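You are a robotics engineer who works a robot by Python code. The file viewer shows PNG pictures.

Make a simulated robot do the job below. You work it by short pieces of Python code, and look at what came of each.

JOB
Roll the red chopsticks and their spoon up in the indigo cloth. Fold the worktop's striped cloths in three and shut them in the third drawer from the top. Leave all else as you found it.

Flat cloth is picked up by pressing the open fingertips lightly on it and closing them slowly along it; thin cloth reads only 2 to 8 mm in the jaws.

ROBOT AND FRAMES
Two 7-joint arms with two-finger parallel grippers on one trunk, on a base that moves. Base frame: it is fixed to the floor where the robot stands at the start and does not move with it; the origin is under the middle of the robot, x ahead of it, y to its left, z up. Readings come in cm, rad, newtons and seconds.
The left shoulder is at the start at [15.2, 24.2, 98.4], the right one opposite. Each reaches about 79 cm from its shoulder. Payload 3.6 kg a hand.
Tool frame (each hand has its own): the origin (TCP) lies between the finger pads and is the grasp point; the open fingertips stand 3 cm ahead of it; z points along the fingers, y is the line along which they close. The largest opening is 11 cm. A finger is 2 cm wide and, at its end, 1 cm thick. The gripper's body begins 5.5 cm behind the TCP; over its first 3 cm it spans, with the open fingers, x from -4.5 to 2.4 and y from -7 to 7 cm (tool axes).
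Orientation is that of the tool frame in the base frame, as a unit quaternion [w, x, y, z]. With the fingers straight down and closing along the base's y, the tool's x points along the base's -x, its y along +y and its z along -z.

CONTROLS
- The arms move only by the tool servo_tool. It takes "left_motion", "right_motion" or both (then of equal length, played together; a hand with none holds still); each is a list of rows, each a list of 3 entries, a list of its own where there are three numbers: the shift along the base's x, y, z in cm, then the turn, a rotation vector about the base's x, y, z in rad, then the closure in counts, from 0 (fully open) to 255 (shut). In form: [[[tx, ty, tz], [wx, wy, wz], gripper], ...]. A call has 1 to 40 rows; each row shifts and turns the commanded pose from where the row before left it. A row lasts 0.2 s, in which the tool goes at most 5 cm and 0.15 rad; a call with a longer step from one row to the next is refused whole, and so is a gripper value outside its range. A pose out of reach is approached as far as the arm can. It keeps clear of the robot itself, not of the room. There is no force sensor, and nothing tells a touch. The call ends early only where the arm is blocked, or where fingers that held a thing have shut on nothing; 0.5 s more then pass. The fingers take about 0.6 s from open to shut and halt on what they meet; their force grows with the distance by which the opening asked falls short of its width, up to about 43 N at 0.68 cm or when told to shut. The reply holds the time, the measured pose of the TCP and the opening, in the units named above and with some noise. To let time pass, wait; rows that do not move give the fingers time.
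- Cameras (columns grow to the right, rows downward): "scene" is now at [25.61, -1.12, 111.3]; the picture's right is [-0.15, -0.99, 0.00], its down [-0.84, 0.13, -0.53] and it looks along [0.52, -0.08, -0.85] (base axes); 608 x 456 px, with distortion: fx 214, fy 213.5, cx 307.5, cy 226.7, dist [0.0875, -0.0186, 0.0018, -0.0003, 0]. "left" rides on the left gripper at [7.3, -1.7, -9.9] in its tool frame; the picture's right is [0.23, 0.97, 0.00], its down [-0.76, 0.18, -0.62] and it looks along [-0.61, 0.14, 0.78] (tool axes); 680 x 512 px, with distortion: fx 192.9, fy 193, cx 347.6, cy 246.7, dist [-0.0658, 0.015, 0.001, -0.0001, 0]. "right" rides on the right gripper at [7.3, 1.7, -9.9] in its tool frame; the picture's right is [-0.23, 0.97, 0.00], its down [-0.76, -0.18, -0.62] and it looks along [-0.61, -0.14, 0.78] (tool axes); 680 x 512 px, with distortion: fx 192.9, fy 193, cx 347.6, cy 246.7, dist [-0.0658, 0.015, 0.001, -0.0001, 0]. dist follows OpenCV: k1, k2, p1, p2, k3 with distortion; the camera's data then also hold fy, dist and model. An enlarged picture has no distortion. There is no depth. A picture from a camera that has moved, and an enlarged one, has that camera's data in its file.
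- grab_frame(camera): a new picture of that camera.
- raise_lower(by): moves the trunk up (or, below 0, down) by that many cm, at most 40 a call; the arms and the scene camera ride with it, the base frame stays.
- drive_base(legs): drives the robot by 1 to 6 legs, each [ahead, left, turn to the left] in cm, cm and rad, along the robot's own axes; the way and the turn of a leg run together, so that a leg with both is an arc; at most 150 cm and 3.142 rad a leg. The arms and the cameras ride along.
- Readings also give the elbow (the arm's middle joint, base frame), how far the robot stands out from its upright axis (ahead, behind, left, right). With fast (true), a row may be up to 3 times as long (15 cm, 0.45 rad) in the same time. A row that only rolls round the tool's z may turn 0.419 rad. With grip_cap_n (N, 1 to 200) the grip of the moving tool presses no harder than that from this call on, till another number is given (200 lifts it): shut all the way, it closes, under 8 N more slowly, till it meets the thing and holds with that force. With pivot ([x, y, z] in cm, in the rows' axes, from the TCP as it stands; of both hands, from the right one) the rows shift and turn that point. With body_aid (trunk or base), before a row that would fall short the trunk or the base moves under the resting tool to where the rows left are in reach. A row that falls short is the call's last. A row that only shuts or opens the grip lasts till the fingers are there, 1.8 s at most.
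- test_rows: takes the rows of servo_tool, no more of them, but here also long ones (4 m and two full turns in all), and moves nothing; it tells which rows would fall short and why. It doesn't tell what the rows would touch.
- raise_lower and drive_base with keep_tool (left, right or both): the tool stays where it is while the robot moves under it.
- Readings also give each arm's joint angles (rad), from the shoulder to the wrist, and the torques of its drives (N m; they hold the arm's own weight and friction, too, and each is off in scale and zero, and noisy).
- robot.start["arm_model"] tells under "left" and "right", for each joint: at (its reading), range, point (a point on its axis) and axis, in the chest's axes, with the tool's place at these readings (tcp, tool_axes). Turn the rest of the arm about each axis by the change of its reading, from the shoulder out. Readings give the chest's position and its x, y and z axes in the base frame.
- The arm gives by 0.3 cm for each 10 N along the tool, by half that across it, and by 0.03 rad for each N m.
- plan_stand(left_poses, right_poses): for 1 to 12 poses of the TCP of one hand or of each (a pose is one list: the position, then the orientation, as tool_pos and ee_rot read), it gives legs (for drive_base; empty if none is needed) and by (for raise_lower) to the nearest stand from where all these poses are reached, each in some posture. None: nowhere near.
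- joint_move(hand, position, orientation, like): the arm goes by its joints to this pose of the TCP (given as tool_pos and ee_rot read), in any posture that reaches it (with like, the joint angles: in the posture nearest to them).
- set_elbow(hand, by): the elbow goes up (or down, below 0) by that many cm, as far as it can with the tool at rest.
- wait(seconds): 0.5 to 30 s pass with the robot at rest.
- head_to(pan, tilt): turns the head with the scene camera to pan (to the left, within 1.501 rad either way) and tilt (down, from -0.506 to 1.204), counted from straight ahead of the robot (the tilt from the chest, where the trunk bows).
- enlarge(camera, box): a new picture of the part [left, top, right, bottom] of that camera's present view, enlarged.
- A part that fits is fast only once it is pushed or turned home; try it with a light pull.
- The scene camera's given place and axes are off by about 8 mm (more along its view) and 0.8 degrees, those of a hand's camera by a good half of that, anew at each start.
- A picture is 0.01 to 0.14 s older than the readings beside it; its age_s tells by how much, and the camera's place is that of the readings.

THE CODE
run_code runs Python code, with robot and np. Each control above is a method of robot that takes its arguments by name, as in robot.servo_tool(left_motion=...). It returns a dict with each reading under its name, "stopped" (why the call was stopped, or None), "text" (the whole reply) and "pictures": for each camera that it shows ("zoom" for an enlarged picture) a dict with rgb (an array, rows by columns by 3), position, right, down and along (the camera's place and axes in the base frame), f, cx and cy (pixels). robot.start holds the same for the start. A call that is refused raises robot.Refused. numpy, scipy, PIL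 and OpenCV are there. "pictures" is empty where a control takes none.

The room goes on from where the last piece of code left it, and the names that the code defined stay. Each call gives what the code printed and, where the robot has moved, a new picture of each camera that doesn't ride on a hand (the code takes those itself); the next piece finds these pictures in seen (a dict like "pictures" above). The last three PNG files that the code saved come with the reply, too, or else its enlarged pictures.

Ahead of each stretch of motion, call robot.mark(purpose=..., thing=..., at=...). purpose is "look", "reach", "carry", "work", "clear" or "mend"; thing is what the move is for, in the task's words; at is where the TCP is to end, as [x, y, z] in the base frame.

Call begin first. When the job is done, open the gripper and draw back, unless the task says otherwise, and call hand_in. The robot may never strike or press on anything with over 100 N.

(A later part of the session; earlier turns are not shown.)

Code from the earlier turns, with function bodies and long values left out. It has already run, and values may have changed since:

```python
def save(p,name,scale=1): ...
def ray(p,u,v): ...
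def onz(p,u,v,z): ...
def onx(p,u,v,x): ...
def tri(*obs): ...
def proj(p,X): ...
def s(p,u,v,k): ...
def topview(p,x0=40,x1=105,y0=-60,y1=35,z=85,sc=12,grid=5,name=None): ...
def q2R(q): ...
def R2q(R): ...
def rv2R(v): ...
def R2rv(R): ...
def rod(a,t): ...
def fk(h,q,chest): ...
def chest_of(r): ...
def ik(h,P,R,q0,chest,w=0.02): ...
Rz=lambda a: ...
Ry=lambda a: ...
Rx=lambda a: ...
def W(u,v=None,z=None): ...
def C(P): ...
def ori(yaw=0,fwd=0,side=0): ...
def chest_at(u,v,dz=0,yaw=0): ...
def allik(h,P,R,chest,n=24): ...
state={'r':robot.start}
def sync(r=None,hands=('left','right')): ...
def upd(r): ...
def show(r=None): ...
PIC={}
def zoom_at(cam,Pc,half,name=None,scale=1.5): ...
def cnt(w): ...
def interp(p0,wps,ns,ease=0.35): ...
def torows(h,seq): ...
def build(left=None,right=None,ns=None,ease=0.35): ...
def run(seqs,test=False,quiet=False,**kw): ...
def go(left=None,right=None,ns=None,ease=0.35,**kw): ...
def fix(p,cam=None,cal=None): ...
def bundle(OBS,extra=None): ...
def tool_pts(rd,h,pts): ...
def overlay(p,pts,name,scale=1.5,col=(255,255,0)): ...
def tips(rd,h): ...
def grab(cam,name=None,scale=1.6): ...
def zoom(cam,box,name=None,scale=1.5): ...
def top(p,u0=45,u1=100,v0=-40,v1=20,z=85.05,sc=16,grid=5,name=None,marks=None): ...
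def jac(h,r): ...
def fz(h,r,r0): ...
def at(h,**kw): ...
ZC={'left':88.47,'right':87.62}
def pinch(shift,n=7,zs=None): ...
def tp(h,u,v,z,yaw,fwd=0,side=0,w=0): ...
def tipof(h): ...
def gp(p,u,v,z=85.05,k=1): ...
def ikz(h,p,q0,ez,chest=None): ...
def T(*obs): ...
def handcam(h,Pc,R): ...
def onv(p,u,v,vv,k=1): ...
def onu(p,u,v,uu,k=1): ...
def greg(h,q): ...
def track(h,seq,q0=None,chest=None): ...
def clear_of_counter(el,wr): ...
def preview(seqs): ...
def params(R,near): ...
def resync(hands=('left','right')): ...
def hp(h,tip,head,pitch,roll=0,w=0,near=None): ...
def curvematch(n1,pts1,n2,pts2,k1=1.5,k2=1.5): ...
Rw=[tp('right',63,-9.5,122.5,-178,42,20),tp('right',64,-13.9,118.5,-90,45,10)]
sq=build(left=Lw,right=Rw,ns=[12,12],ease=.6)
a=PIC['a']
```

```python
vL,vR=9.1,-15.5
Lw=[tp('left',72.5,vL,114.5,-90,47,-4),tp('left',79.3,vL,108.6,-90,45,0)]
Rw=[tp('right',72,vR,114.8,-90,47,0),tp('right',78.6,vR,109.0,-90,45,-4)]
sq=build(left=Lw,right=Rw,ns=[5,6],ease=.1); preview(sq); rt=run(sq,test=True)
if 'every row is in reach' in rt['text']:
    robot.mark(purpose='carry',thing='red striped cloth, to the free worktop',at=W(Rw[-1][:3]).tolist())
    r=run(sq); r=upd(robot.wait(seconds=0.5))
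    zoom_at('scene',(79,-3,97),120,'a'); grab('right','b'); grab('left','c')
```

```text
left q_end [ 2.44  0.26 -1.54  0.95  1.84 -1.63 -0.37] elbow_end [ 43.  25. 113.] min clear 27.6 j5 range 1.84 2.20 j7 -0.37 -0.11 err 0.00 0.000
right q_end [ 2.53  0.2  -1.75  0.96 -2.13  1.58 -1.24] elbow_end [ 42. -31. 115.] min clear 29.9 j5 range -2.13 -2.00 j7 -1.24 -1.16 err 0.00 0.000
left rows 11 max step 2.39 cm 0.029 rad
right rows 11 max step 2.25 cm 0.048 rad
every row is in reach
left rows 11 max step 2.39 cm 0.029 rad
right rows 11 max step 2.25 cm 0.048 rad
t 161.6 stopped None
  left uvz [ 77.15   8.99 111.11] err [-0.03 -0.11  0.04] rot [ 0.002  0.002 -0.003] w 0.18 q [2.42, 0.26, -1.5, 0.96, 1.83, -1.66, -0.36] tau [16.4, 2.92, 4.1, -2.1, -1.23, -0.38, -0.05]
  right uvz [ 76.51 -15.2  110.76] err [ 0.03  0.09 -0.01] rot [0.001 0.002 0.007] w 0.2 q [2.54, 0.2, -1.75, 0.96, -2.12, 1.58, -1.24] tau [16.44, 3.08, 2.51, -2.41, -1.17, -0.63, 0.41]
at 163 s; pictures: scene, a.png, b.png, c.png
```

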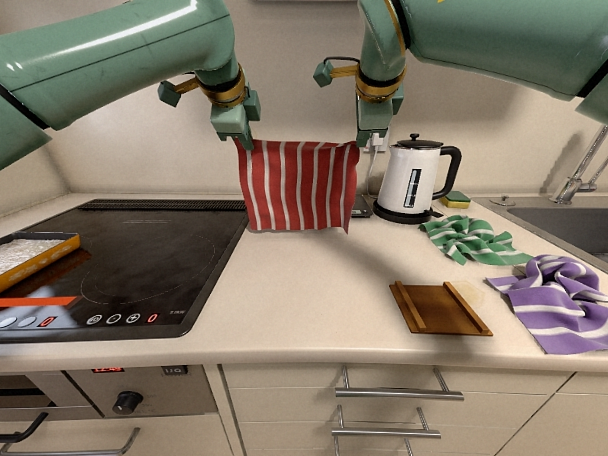

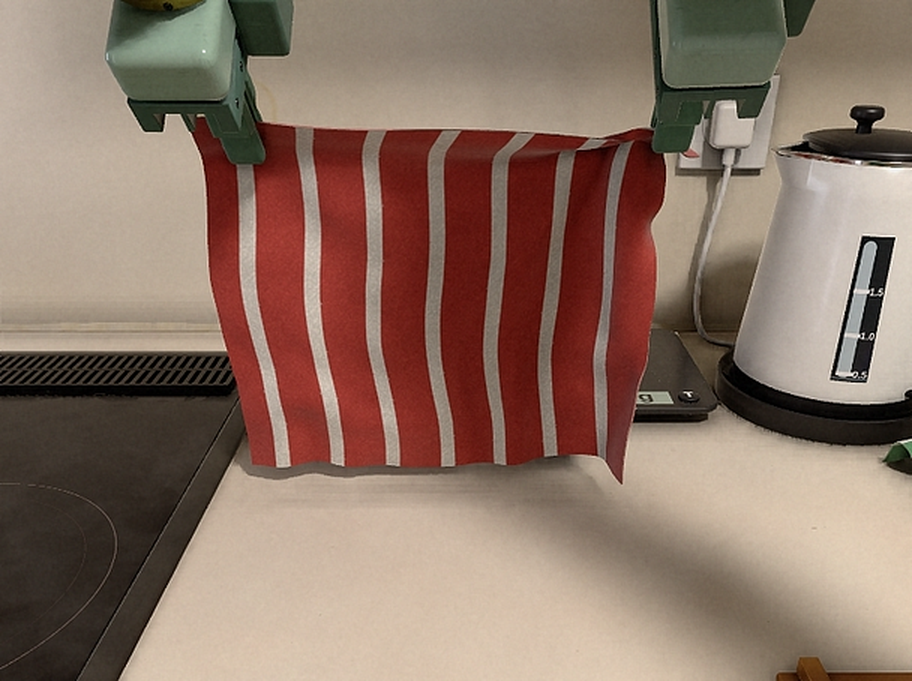

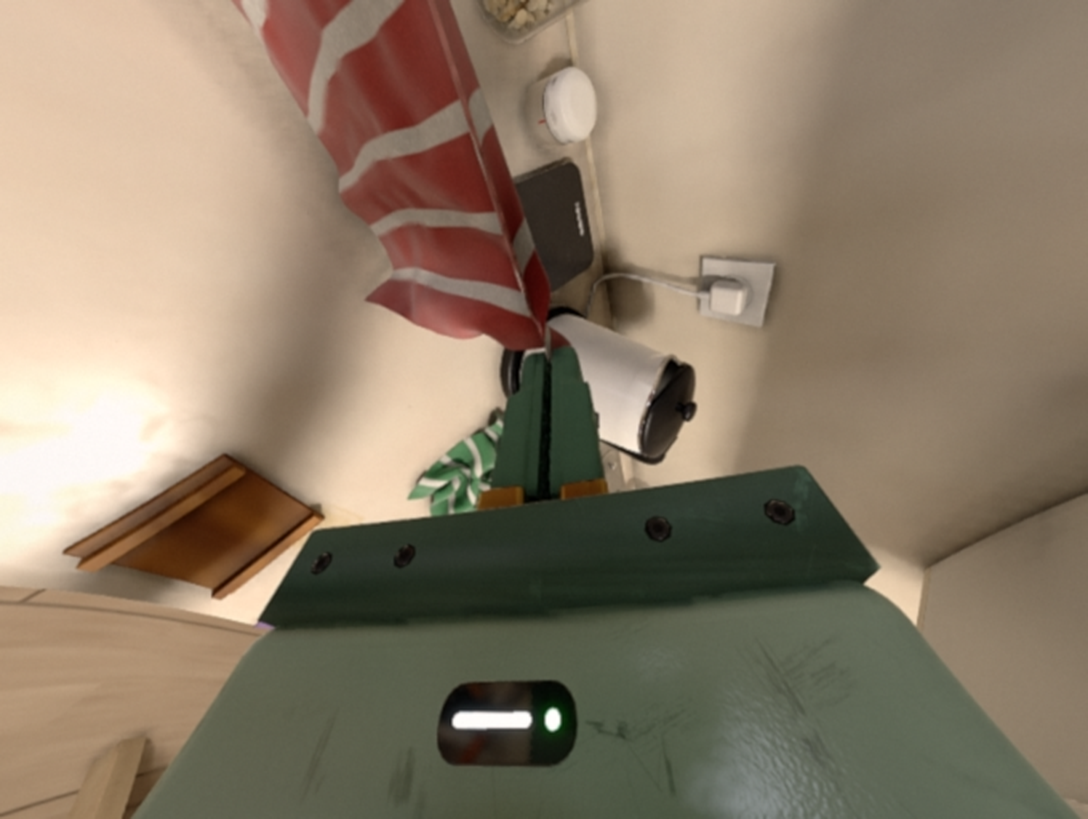

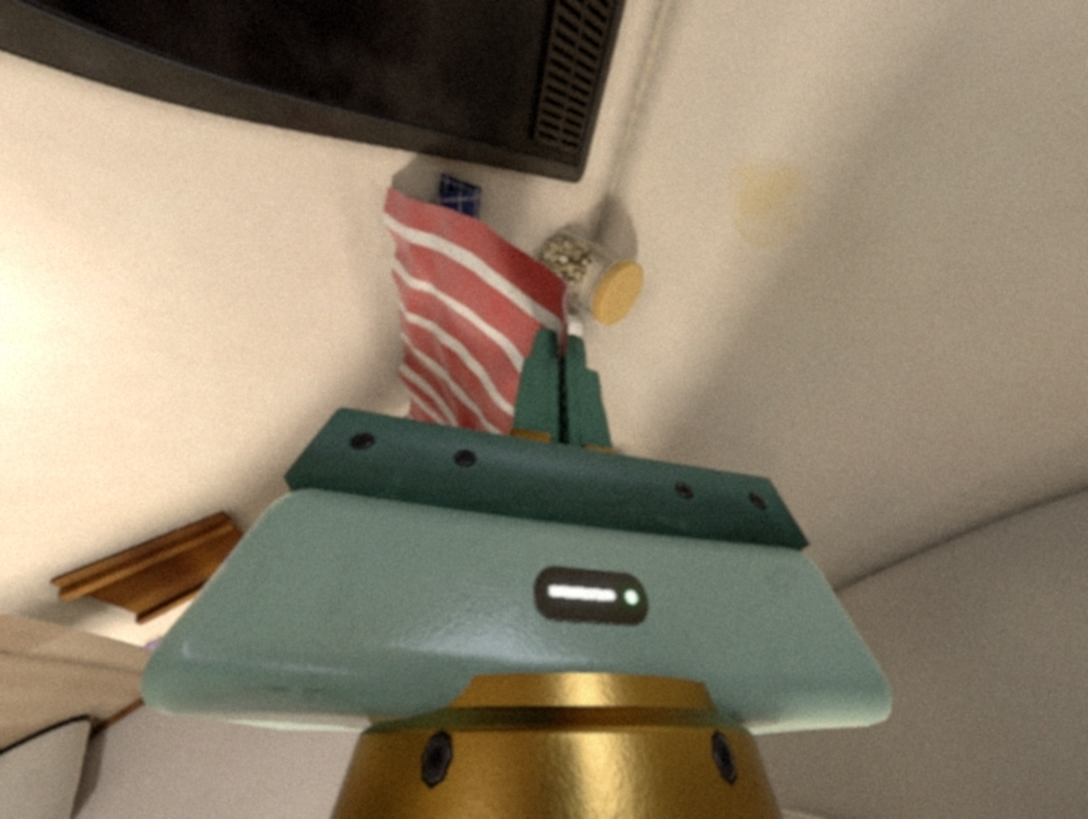

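```python
vL,vR=8.9,-15.2
pth=[(74,106.3,43),(66,101.5,36),(57.5,94.6,24),(51.2,90.2,12)]
Lw=[tp('left',u+.7,vL,z-.3,-90,f,0) for u,z,f in pth]; Rw=[tp('right',u,vR,z,-90,f,0) for u,z,f in pth]
sq=build(left=Lw,right=Rw,ns=[3,4,5,5],ease=.3); preview(sq); rt=run(sq,test=True)
if 'every row is in reach' in rt['text']:
    robot.mark(purpose='work',thing='red striped cloth, lay it out flat',at=W(Rw[-1][:3]).tolist())
    r=run(sq)
    zoom_at('scene',(62,-3,86),150,'a'); grab('right','b'); grab('left','c')
```

```text
left q_end [ 2.5   0.64 -1.74  2.04  2.38 -1.79  0.36] elbow_end [ 39.  37. 112.] min clear 26.3 j5 range 1.83 2.38 j7 -0.31 0.36 err 0.00 0.000
right q_end [ 2.45  0.6  -1.69  2.05 -1.91  1.82 -0.71] elbow_end [ 40. -43. 111.] min clear 25.9 j5 range -2.14 -1.91 j7 -1.20 -0.71 err 0.00 0.000
left rows 17 max step 2.34 cm 0.051 rad
right rows 17 max step 2.34 cm 0.051 rad
every row is in reach
left rows 17 max step 2.34 cm 0.051 rad
right rows 17 max step 2.34 cm 0.051 rad
t 166.3 stopped None
  left uvz [51.23  8.87 93.32] err [-0.04 -0.03  0.14] rot [ 0.    -0.001 -0.003] w 0.18 q [2.5, 0.64, -1.74, 2.05, 2.38, -1.79, 0.35] tau [12.56, 0.25, 5.36, -2.5, -0.3, -0.28, 0.01]
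  right uvz [ 50.55 -15.19  92.88] err [-0.02  0.01  0.1 ] rot [ 0.004 -0.003  0.001] w 0.2 q [2.45, 0.6, -1.69, 2.06, -1.91, 1.82, -0.7] tau [11.55, -0.93, 5.04, -1.69, -0.12, -0.06, 0.33]
at 166 s; pictures: scene, a.png, b.png, c.png
```

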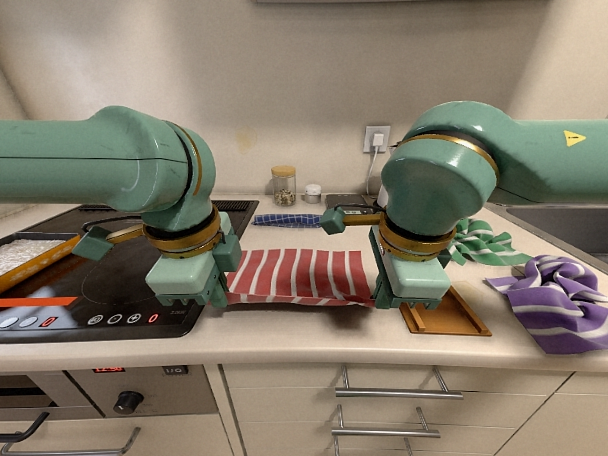

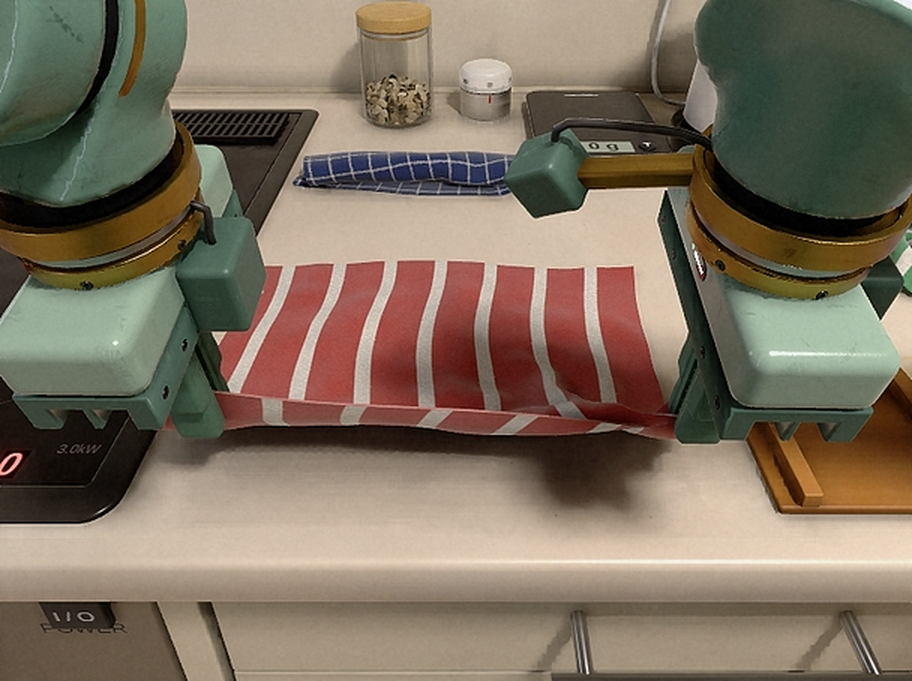

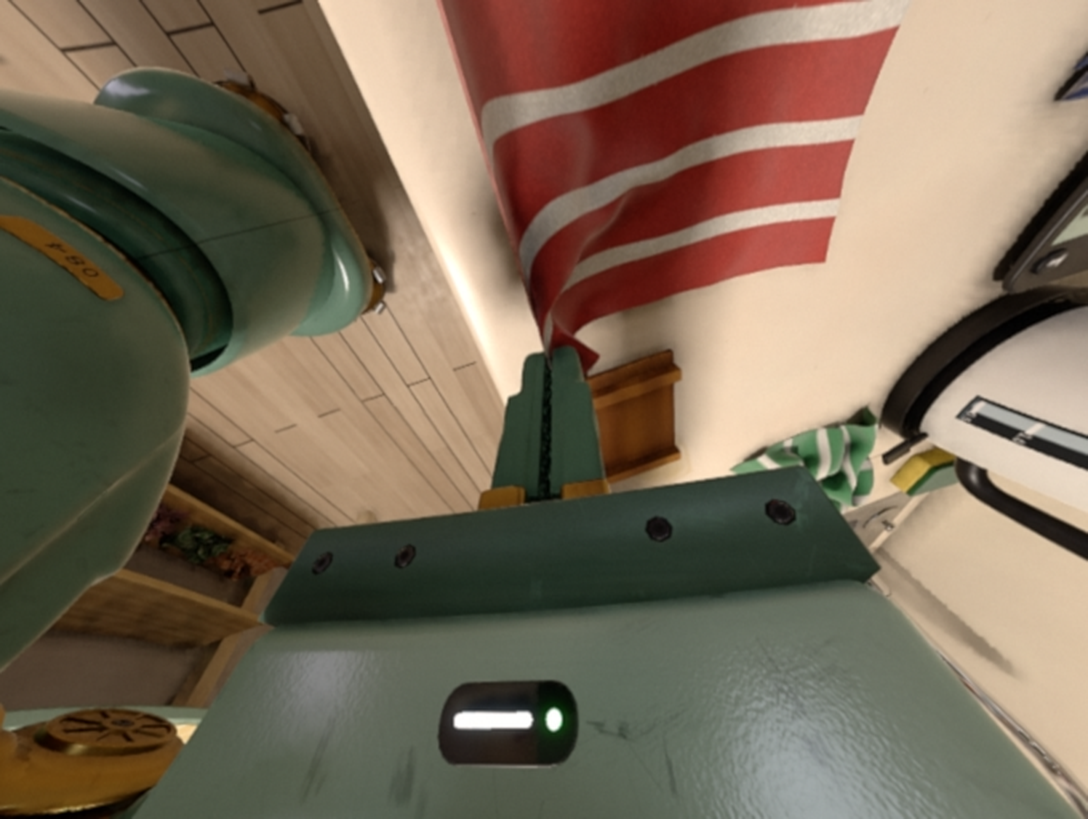

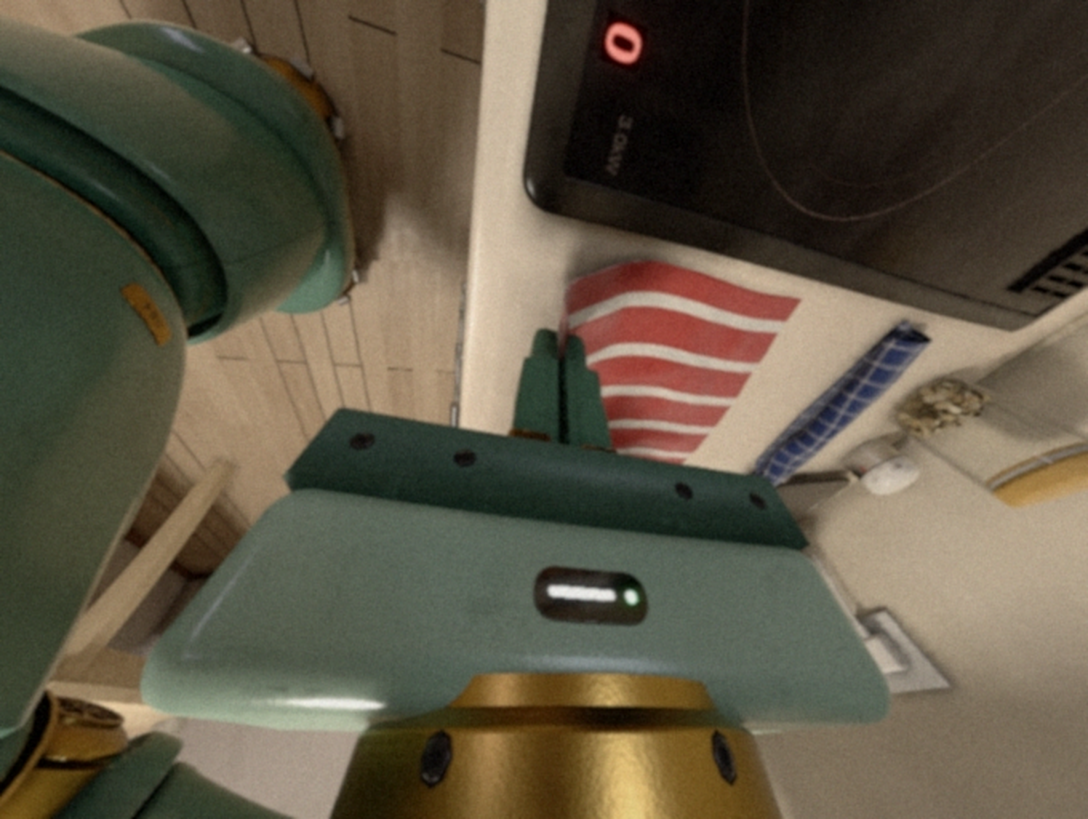

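```python
a=PIC['a']
print([gp(a,u,v,85.1,1.5) for u,v in [(634,267),(590,267),(490,265),(400,261),(290,266)]])
print('R',gp(PIC['b'],826,262,85.1,1.6),gp(PIC['b'],725,277,85.1,1.6),'L',gp(PIC['c'],801,299,85.1,1.6),gp(PIC['c'],690,272,85.1,1.6))
# my column, seen from the right hand: its front seam lies in the plane v=-4
print([onv(PIC['b'],u,v,-4,1.6).tolist() for u,v in [(335,208),(315,215),(280,222),(240,232),(203,241),(175,250)]])
```

```text
[array([ 71.75, -17.31,  85.1 ]), array([ 71.74, -13.79,  85.1 ]), array([71.98, -5.82, 85.1 ]), array([72.5 ,  1.43, 85.1 ]), array([71.77, 10.16, 85.1 ])]
R [ 71.52 -17.09  85.1 ] [ 63.59 -15.92  85.1 ] L [71.74 12.8  85.1 ] [60.93 12.82 85.1 ]
[[21.6, -4.0, 25.6], [17.4, -4.0, 25.8], [18.4, -4.0, 40.9], [16.8, -4.0, 48.7], [15.7, -4.0, 54.2], [12.4, -4.0, 54.6]]
at 166 s; pictures: none, as the robot has not moved
```

```python
def fold1(fl,fr):
    Lw=[tp('left',u,vL,z,-90,f,s_) for (u,z),f,s_ in zip([(55.6,90.7),(59.2,89.0),(61.2,86.6)],fl,(2,4,6))]
    Rw=[tp('right',u,vR,z,-90,f,0) for (u,z),f in zip([(55.7,91.8),(60,89.7),(62.2,86.6)],fr)]
    return Lw,Rw
for fl in [(-4,-16,-28),(-3,-13,-22),(-2,-10,-16)]:
    Lw,Rw=fold1(fl,(-4,-17,-30)); sq=build(left=Lw,right=Rw,ns=[4,4,4]); preview(sq); rt=run(sq,test=True)
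    if 'every row is in reach' in rt['text']: break
if 'every row is in reach' in rt['text']:
    robot.mark(purpose='work',thing='red striped cloth, fold the first third',at=W(Rw[-1][:3]).tolist())
    r=run(sq)
    zoom_at('scene',(62,-3,86),135,'a'); zoom_at('right',(62,-12,86),170,'b'); zoom_at('left',(62,9,86),150,'c')
```

```text
left q_end [ 2.12  0.26 -1.59  1.04  2.86 -2.5   0.22] elbow_end [ 46.  26. 104.] min clear 18.3 j5 range 2.43 2.86 j7 0.11 0.32 err 0.41 0.197
right q_end [ 2.22 -0.03 -2.24  0.51 -1.73  2.64 -2.2 ] elbow_end [ 46. -25. 105.] min clear 19.6 j5 range -1.87 -1.68 j7 -2.20 -0.77 err 0.00 0.000
left rows 12 max step 1.39 cm 0.085 rad
right rows 12 max step 1.69 cm 0.084 rad
left hand would fall short: row 7, 8, 9, 10, 11, 12 (row 7: joint 5 at its end (1 is at the shoulder); short by 0.6 cm and 0.035 rad; another posture of the arm reaches the last pose; with body_aid the robot looks for a place from which the rows are in reach)
left q_end [ 2.15  0.27 -1.61  1.07  2.86 -2.49  0.22] elbow_end [ 46.  26. 104.] min clear 19.0 j5 range 2.43 2.86 j7 0.09 0.32 err 0.21 0.103
right q_end [ 2.22 -0.03 -2.24  0.51 -1.73  2.64 -2.2 ] elbow_end [ 46. -25. 105.] min clear 19.6 j5 range -1.87 -1.68 j7 -2.20 -0.77 err 0.00 0.000
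left rows 12 max step 1.38 cm 0.080 rad
right rows 12 max step 1.69 cm 0.084 rad
left hand would fall short: row 9, 10, 11 (row 9: joint 5 at its end (1 is at the shoulder); short by 0.8 cm and 0.052 rad; another posture of the arm reaches the last pose; with body_aid the robot looks for a place from which the rows are in reach)
left q_end [ 2.17  0.27 -1.65  1.1   2.86 -2.47  0.23] elbow_end [ 46.  26. 105.] min clear 19.6 j5 range 2.43 2.86 j7 0.06 0.32 err 0.02 0.007
right q_end [ 2.22 -0.03 -2.24  0.51 -1.73  2.64 -2.2 ] elbow_end [ 46. -25. 105.] min clear 19.6 j5 range -1.87 -1.68 j7 -2.20 -0.77 err 0.00 0.000
left rows 12 max step 1.36 cm 0.075 rad
right rows 12 max step 1.69 cm 0.084 rad
every row is in reach
left rows 12 max step 1.36 cm 0.075 rad
right rows 12 max step 1.69 cm 0.084 rad
t 169.3 stopped None
  left uvz [62.01  8.77 89.97] err [-0.02  0.19  0.15] rot [-0.007 -0.015  0.002] w 0.18 q [2.21, 0.28, -1.71, 1.12, 2.86, -2.39, 0.17] tau [17.51, 0.28, 5.14, -2.15, 0.01, -0.26, 0.0]
  right uvz [ 63.71 -15.17  88.92] err [0.01 0.03 0.07] rot [ 0.004 -0.     0.001] w 0.2 q [2.23, -0.02, -2.24, 0.52, -1.7, 2.62, -2.19] tau [18.72, 1.03, 1.39, -2.43, 0.06, -0.17, 0.4]
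at 169 s; pictures: scene, a.png, b.png, c.png
```

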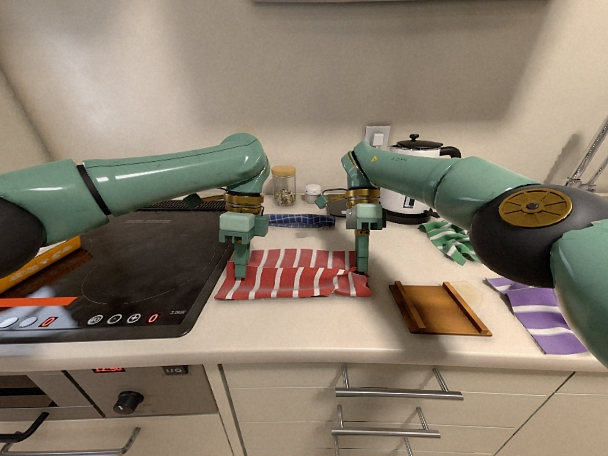

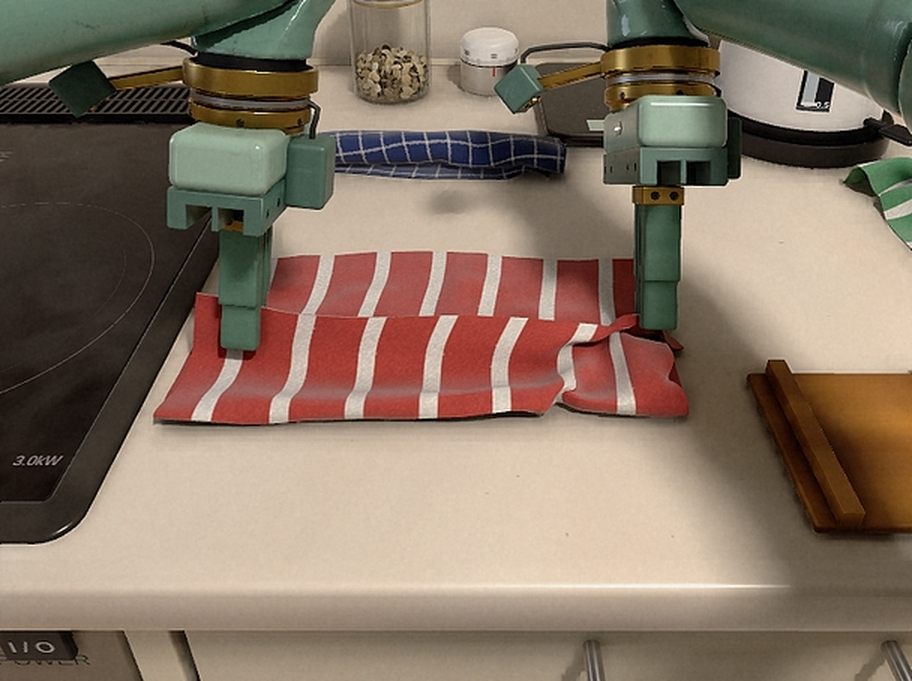

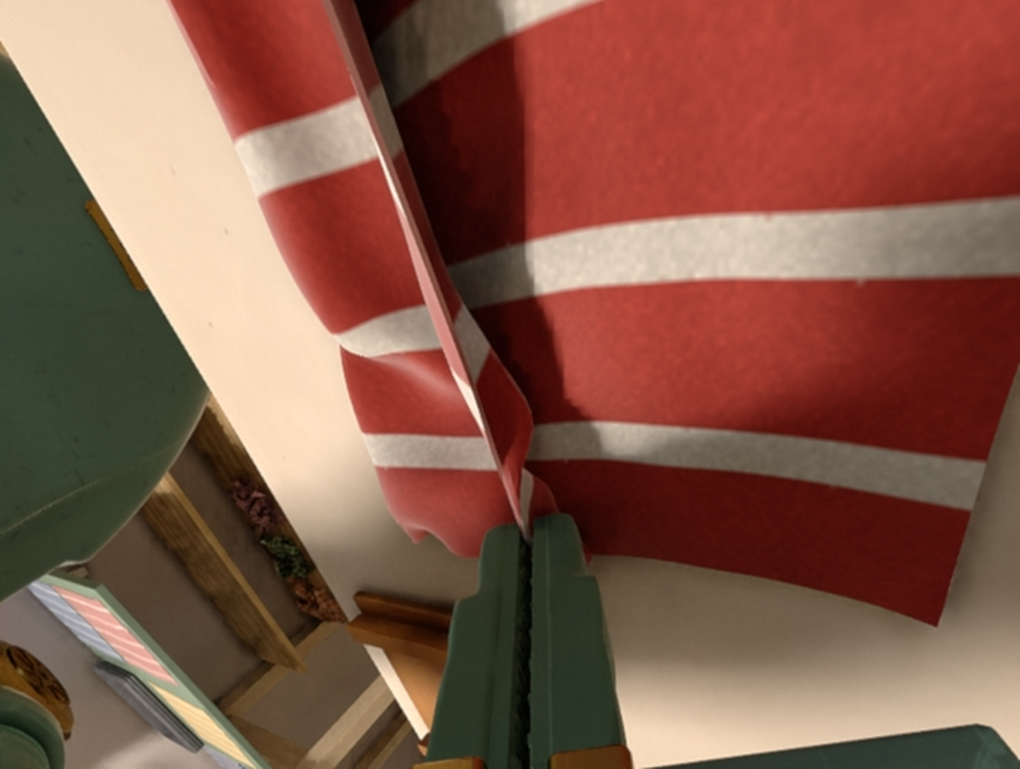

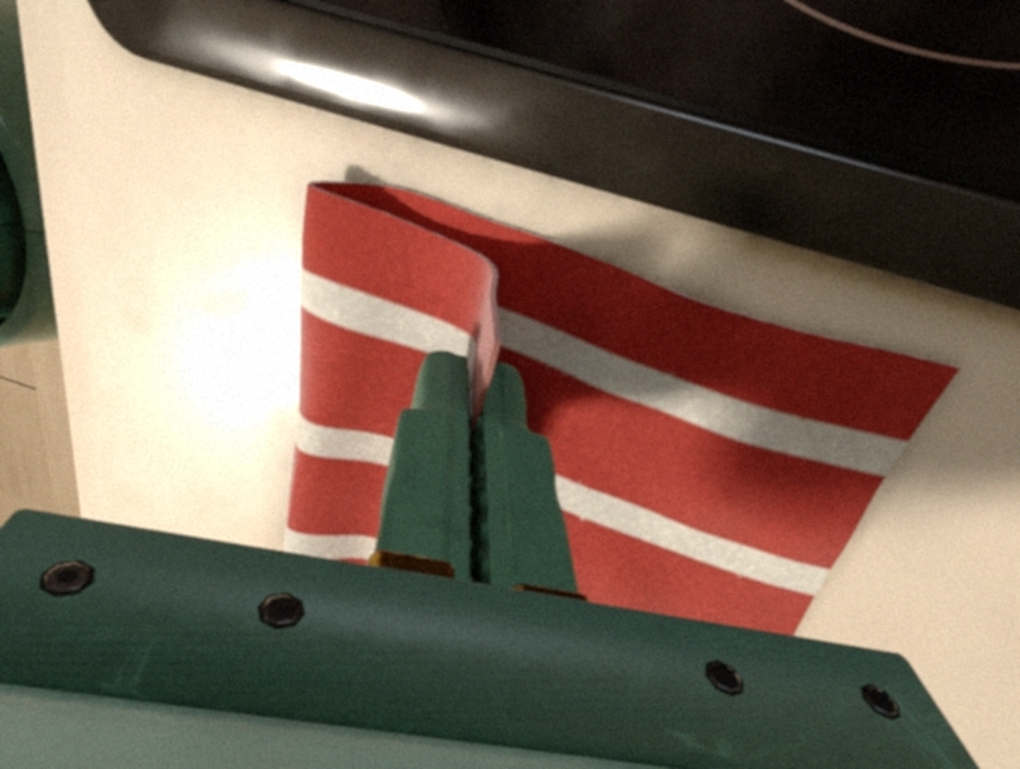

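```python
a=PIC['a']
print('crease',[gp(a,u,v,85.3,1.5) for u,v in [(155,420),(280,422),(430,418),(540,412),(620,415),(688,413)]])
print('far',[gp(a,u,v,85.1,1.5) for u,v in [(275,258),(430,251),(605,259)]], gp(PIC['b'],937,627,85.1,1.5),gp(PIC['b'],980,485,85.1,1.5),gp(PIC['c'],959,369,85.1,1.5),gp(PIC['c'],895,458,85.1,1.5))
robot.mark(purpose='clear',thing='red striped cloth',at=W(66,-14,91).tolist())
r=go(left=[tp('left',61.9,vL,86.9,-90,-14,6,4.4)],right=[tp('right',62.6,vR,87.1,-90,-27,0,3.4)],ns=[3],ease=1,quiet=True)
zoom_at('scene',(62,-3,86),135,'b')
Lw=[tp('left',64.5,9.0,89.2,-90,-6,3,3.8),tp('left',69.5,9.3,87.0,-90,0,0,3.0)]
Rw=[tp('right',65,-14.7,89.2,-90,-13,0,3.2),tp('right',69.4,-13.8,87.0,-90,0,0,3.0)]
sq=build(left=Lw,right=Rw,ns=[3,4]); preview(sq); rt=run(sq,test=True)
if 'every row is in reach' in rt['text']:
    robot.mark(purpose='reach',thing='red striped cloth, far edge',at=W(69.4,-13.8,87.6).tolist())
    r=run(sq)
    zoom_at('scene',(62,-3,86),135,'a'); zoom_at('right',(67,-13,85),150,'b'); zoom_at('left',(67,9,85),150,'c')
```

```text
crease [array([56.43, 12.78, 85.3 ]), array([56.31,  6.03, 85.3 ]), array([56.62, -1.99, 85.3 ]), array([57.07, -7.95, 85.3 ]), array([ 56.87, -12.27,  85.3 ]), array([ 57.03, -15.99,  85.3 ])]
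far [array([71.7 ,  9.91, 85.1 ]), array([72.62, -1.18, 85.1 ]), array([ 71.68, -13.78,  85.1 ])] [ 71.47 -17.11  85.1 ] [ 71.47 -13.56  85.1 ] [71.6  12.74 85.1 ] [71.58 10.31 85.1 ]
left q_end [ 2.13  0.25 -1.52  0.94  2.41 -2.18 -0.11] elbow_end [ 46.  25. 104.] min clear 18.6 j5 range 2.41 2.80 j7 -0.11 0.14 err 0.00 0.000
right q_end [ 2.28  0.15 -1.9   0.89 -1.76  1.91 -1.5 ] elbow_end [ 45. -30. 108.] min clear 21.6 j5 range -1.76 -1.68 j7 -1.95 -1.50 err 0.00 0.000
left rows 7 max step 1.59 cm 0.060 rad
right rows 7 max step 1.35 cm 0.096 rad
every row is in reach
left rows 7 max step 1.59 cm 0.060 rad
right rows 7 max step 1.35 cm 0.096 rad
t 172.1 stopped None
  left uvz [69.39  9.46 90.55] err [-0.11  0.16  0.2 ] rot [-0.002 -0.007 -0.005] w 3.0 q [2.12, 0.26, -1.49, 0.96, 2.4, -2.19, -0.1] tau [17.81, 0.69, 5.65, -0.67, -0.21, 0.11, -0.01]
  right uvz [ 69.42 -13.8   89.71] err [0.02 0.   0.06] rot [0.    0.003 0.001] w 3.1 q [2.28, 0.15, -1.91, 0.88, -1.75, 1.9, -1.5] tau [18.53, 0.31, 3.97, -1.23, 0.02, -0.37, 0.41]
at 172 s; pictures: scene, a.png, b.png, c.png
```

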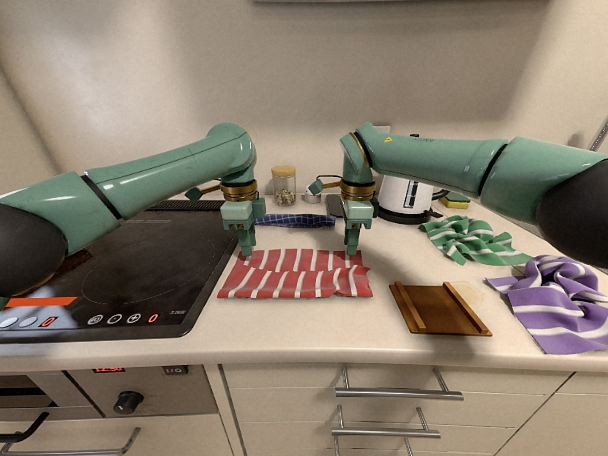

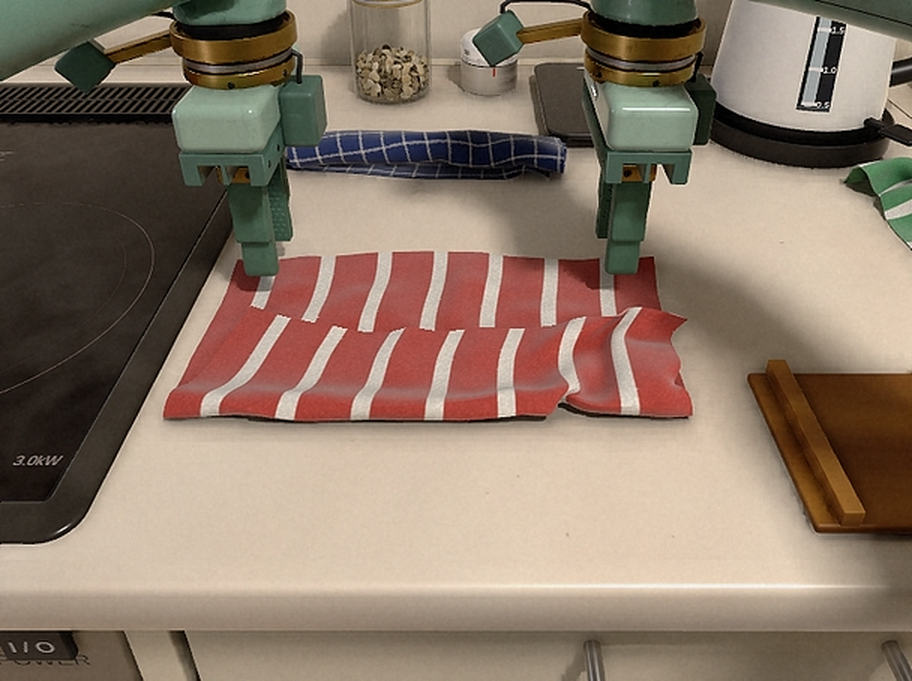

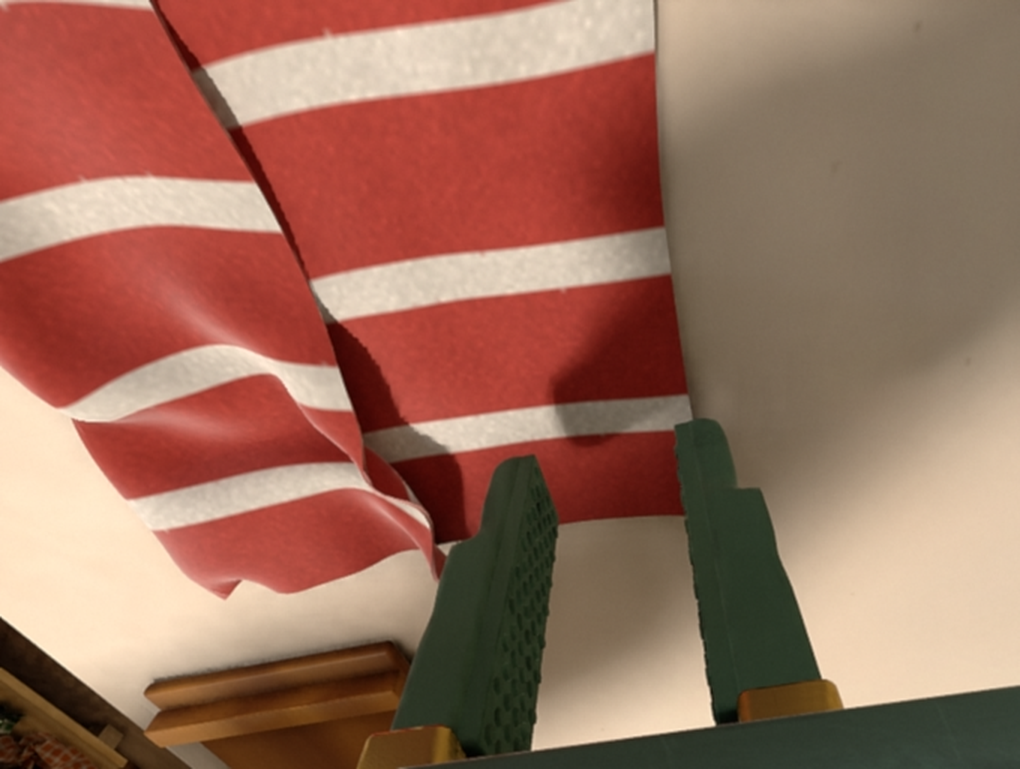

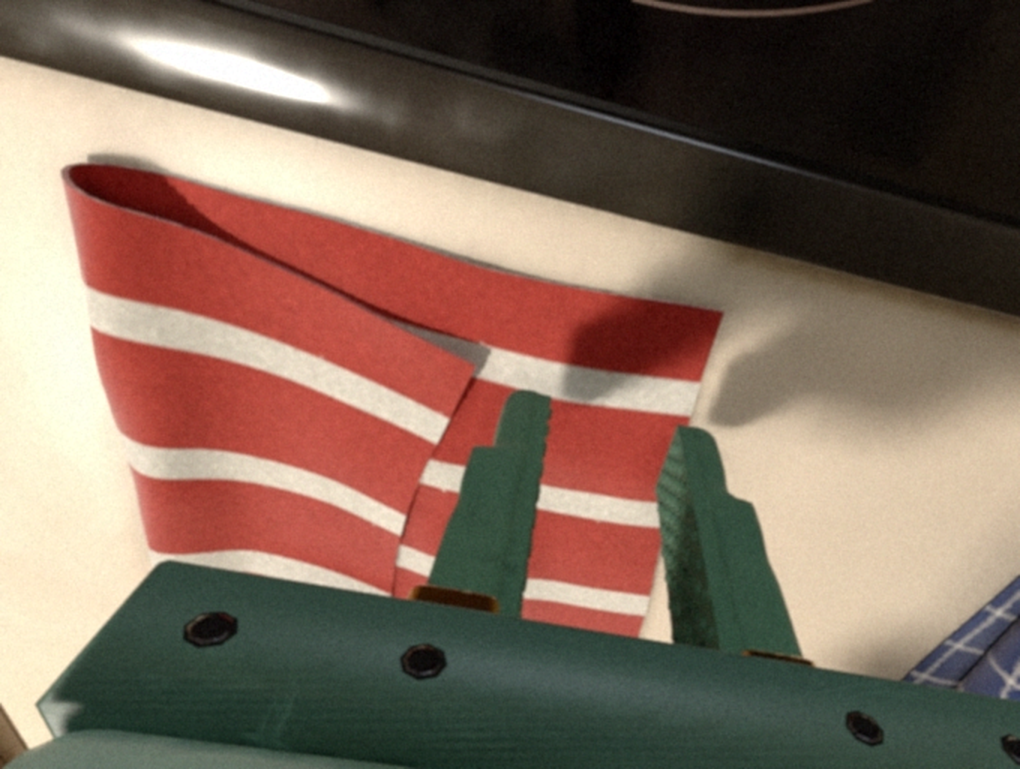

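```python
sync(hands=('left',))
r0=state['r']
r=go(left=[at('left',u=69.55,v=9.3,z=88.2)],right=[at('right',u=69.25,z=87.37)],ns=[3])
print({h:round(fz(h,r,r0),1) for h in ZC})
zoom_at('right',(69,-13.8,85),100,'a'); zoom_at('left',(69,9.3,85),100,'b')
```

```text
left rows 3 max step 0.92 cm 0.009 rad
right rows 3 max step 0.98 cm 0.000 rad
t 173.0 stopped None
  left uvz [69.53  9.23 88.51] err [-0.02 -0.07  0.31] rot [-0.004 -0.011  0.007] w 3.0 q [2.08, 0.27, -1.49, 0.98, 2.35, -2.14, -0.11] tau [14.14, 0.37, 4.47, -0.32, 0.02, 0.16, 0.02]
  right uvz [ 69.24 -13.83  87.56] err [-0.01 -0.03  0.19] rot [0.    0.    0.002] w 3.1 q [2.25, 0.17, -1.9, 0.93, -1.76, 1.85, -1.45] tau [16.64, -0.47, 3.11, -1.31, 0.13, -0.2, 0.32]
{'left': 6.4, 'right': 3.5}
at 173 s; pictures: scene, a.png, b.png
```

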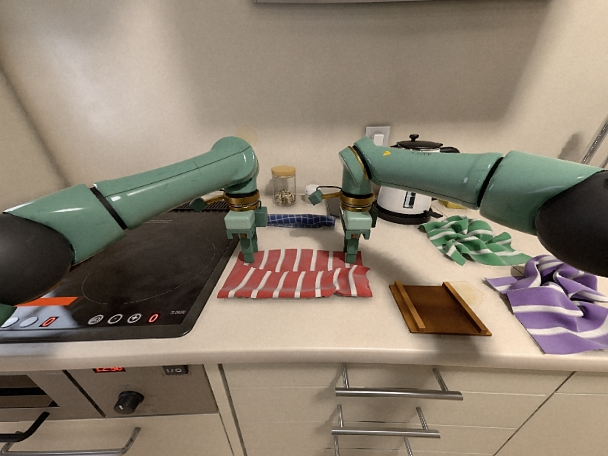

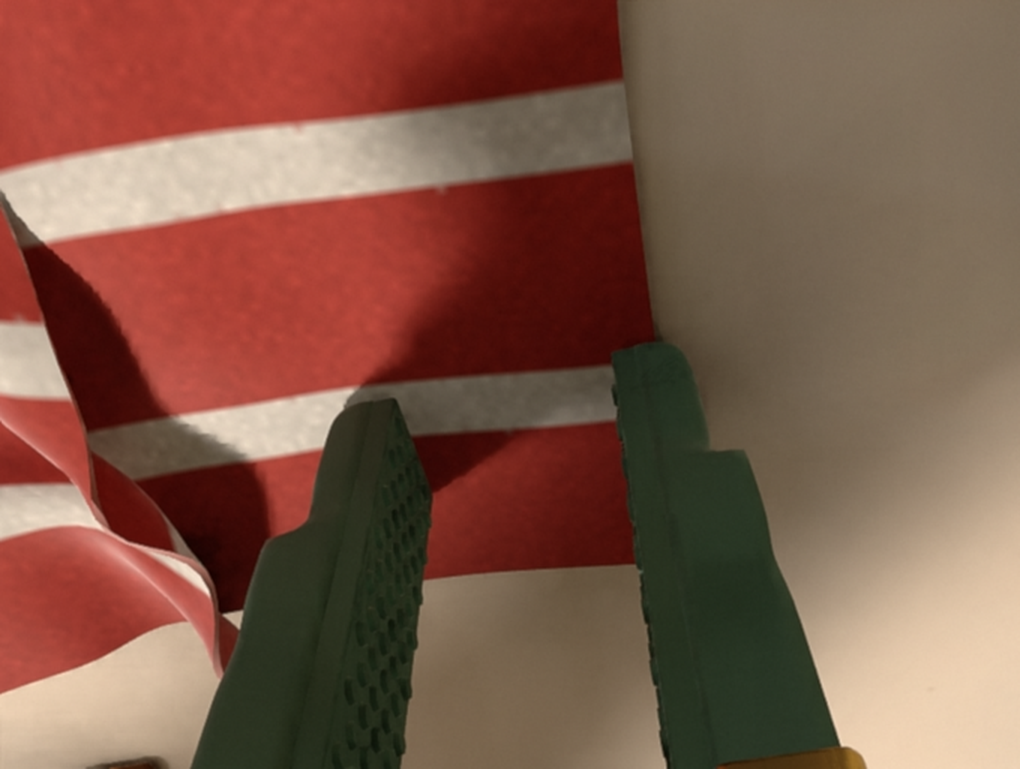

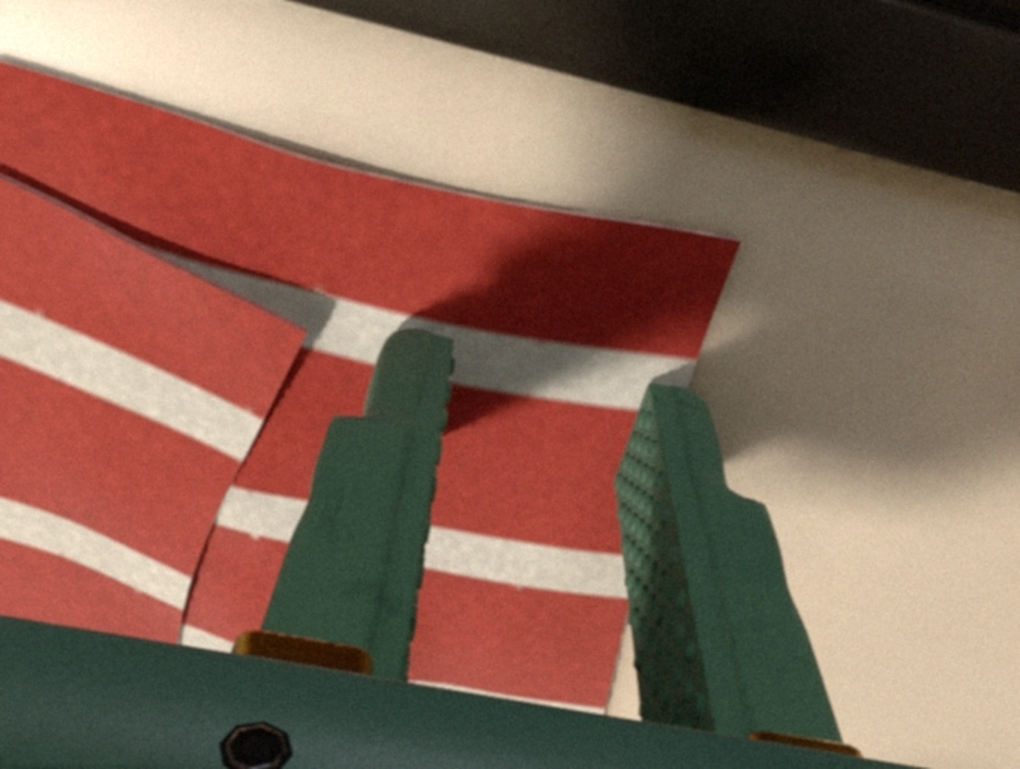

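```python
robot.mark(purpose='work',thing='red striped cloth, pinch far edge',at=W(68.1,-13.8,87.5).tolist())
r=pinch({'left':[-1.15,0],'right':[-1.15,0]},n=8,zs={'right':87.3})
zoom_at('right',(68,-13.8,85),100,'a'); zoom_at('left',(68,9.3,85),100,'b'); zoom_at('scene',(64,-3,86),105,'c')
```

```text
left rows 9 max step 0.14 cm 0.000 rad
right rows 9 max step 0.16 cm 0.000 rad
t 174.9 stopped None
  left uvz [68.39  9.23 88.5 ] err [-0.01 -0.07  0.3 ] rot [-0.004 -0.008  0.007] w 0.22 q [2.08, 0.31, -1.5, 1.07, 2.36, -2.14, -0.06] tau [14.2, 0.58, 4.18, 0.13, 0.15, 0.05, 0.05]
  right uvz [ 68.17 -13.74  87.56] err [0.07 0.06 0.26] rot [-0.    -0.003  0.002] w 0.2 q [2.26, 0.21, -1.89, 1.03, -1.76, 1.83, -1.39] tau [16.18, 0.19, 3.77, -0.59, 0.15, -0.22, 0.41]
at 175 s; pictures: scene, a.png, b.png, c.png
```

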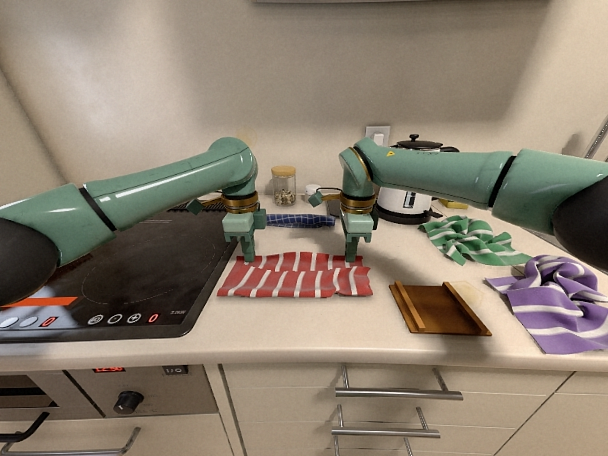

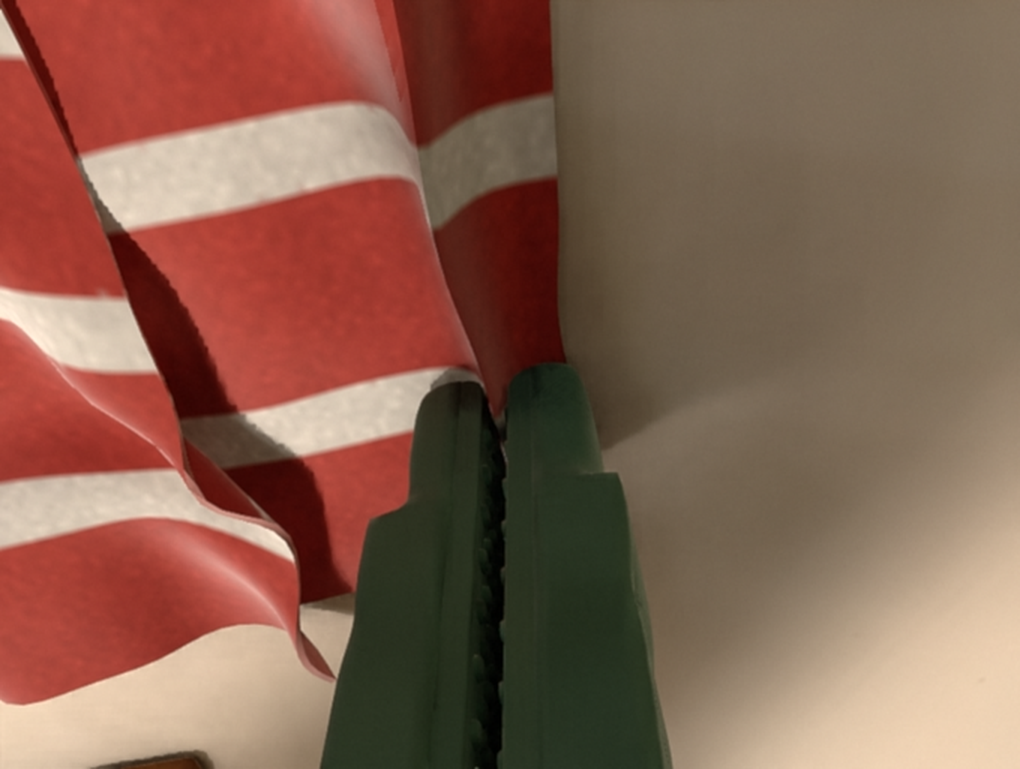

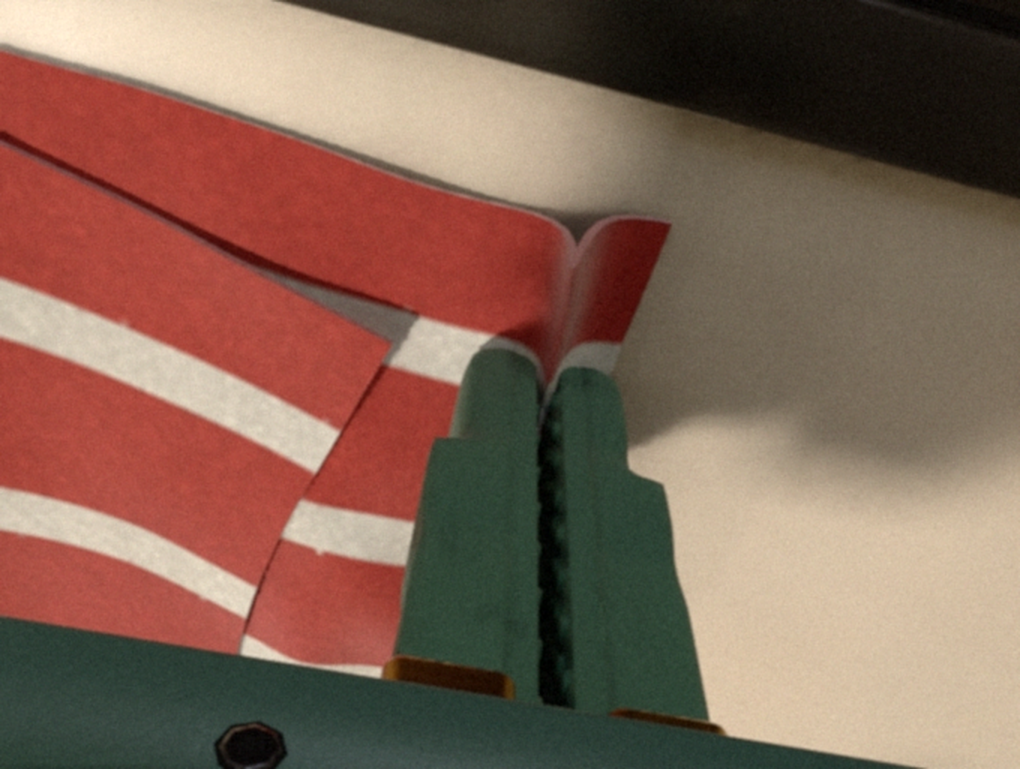

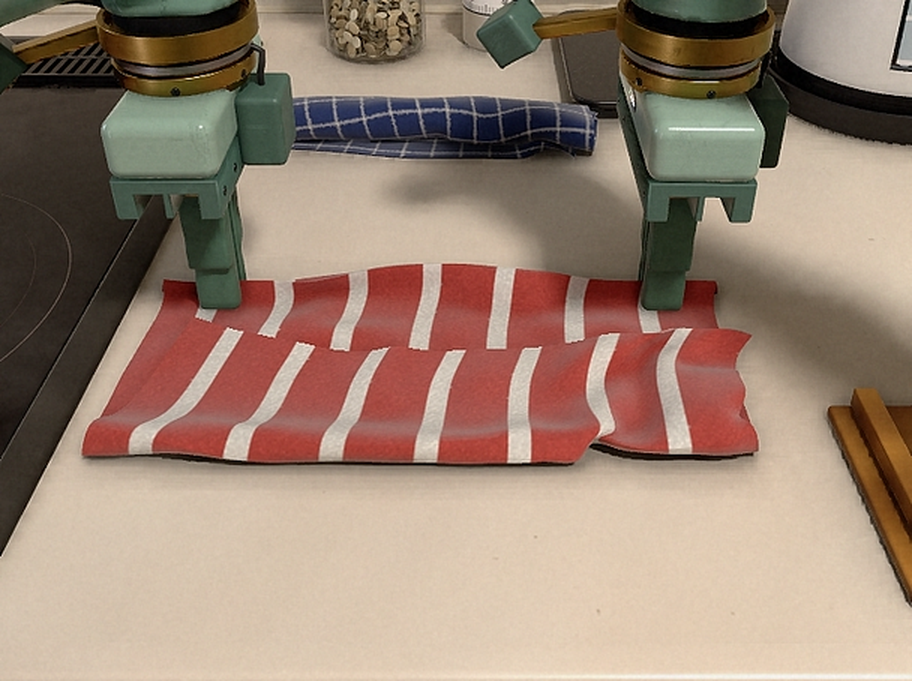

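```python
for fe in (57,53,50):
    pth=[(67.6,87.2,9),(64.5,88.9,32),(60.4,87.4,fe)]
    Lw=[tp('left',u+.2,9.3,z,-90,f) for u,z,f in pth]; Rw=[tp('right',u,-13.9,z,-90,f) for u,z,f in pth]
    sq=build(left=Lw,right=Rw,ns=[3,4,5]); preview(sq); rt=run(sq,test=True)
    if 'every row is in reach' in rt['text']: break
if 'every row is in reach' in rt['text']:
    robot.mark(purpose='work',thing='red striped cloth, fold the last third',at=W(Rw[-1][:3]).tolist())
    r=run(sq)
    zoom_at('right',(61,-11,86.5),160,'a'); zoom_at('left',(61,9.3,86.5),120,'b'); zoom_at('scene',(61,-3,86),105,'c')
```

```text
left q_end [ 1.98  0.71 -1.55  2.34  1.28 -1.99  0.68] elbow_end [41. 38. 99.] min clear 15.1 j5 range 1.28 2.34 j7 -0.05 0.68 err 0.00 0.000
right q_end [ 2.49  0.46 -2.09  2.29 -2.86  1.64 -0.03] elbow_end [ 41. -40. 112.] min clear 14.5 j5 range -2.86 -1.78 j7 -1.34 -0.03 err 0.00 0.000
left rows 12 max step 1.34 cm 0.111 rad
right rows 12 max step 1.34 cm 0.111 rad
every row is in reach
left rows 12 max step 1.34 cm 0.111 rad
right rows 12 max step 1.34 cm 0.111 rad
t 177.9 stopped None
  left uvz [58.07  9.23 89.43] err [-0.01 -0.07  0.05] rot [-0.004 -0.001 -0.001] w 0.22 q [2.03, 0.7, -1.6, 2.34, 1.27, -1.96, 0.7] tau [11.94, -0.19, 6.16, -0.54, -0.78, -0.43, -0.05]
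  right uvz [ 57.94 -13.87  88.79] err [0.06 0.03 0.11] rot [0.003 0.006 0.002] w 0.2 q [2.49, 0.47, -2.08, 2.29, -2.85, 1.64, -0.04] tau [11.62, 0.02, 4.66, -1.25, -0.6, -0.34, 0.34]
at 180 s; pictures: scene, a.png, b.png, c.png
```

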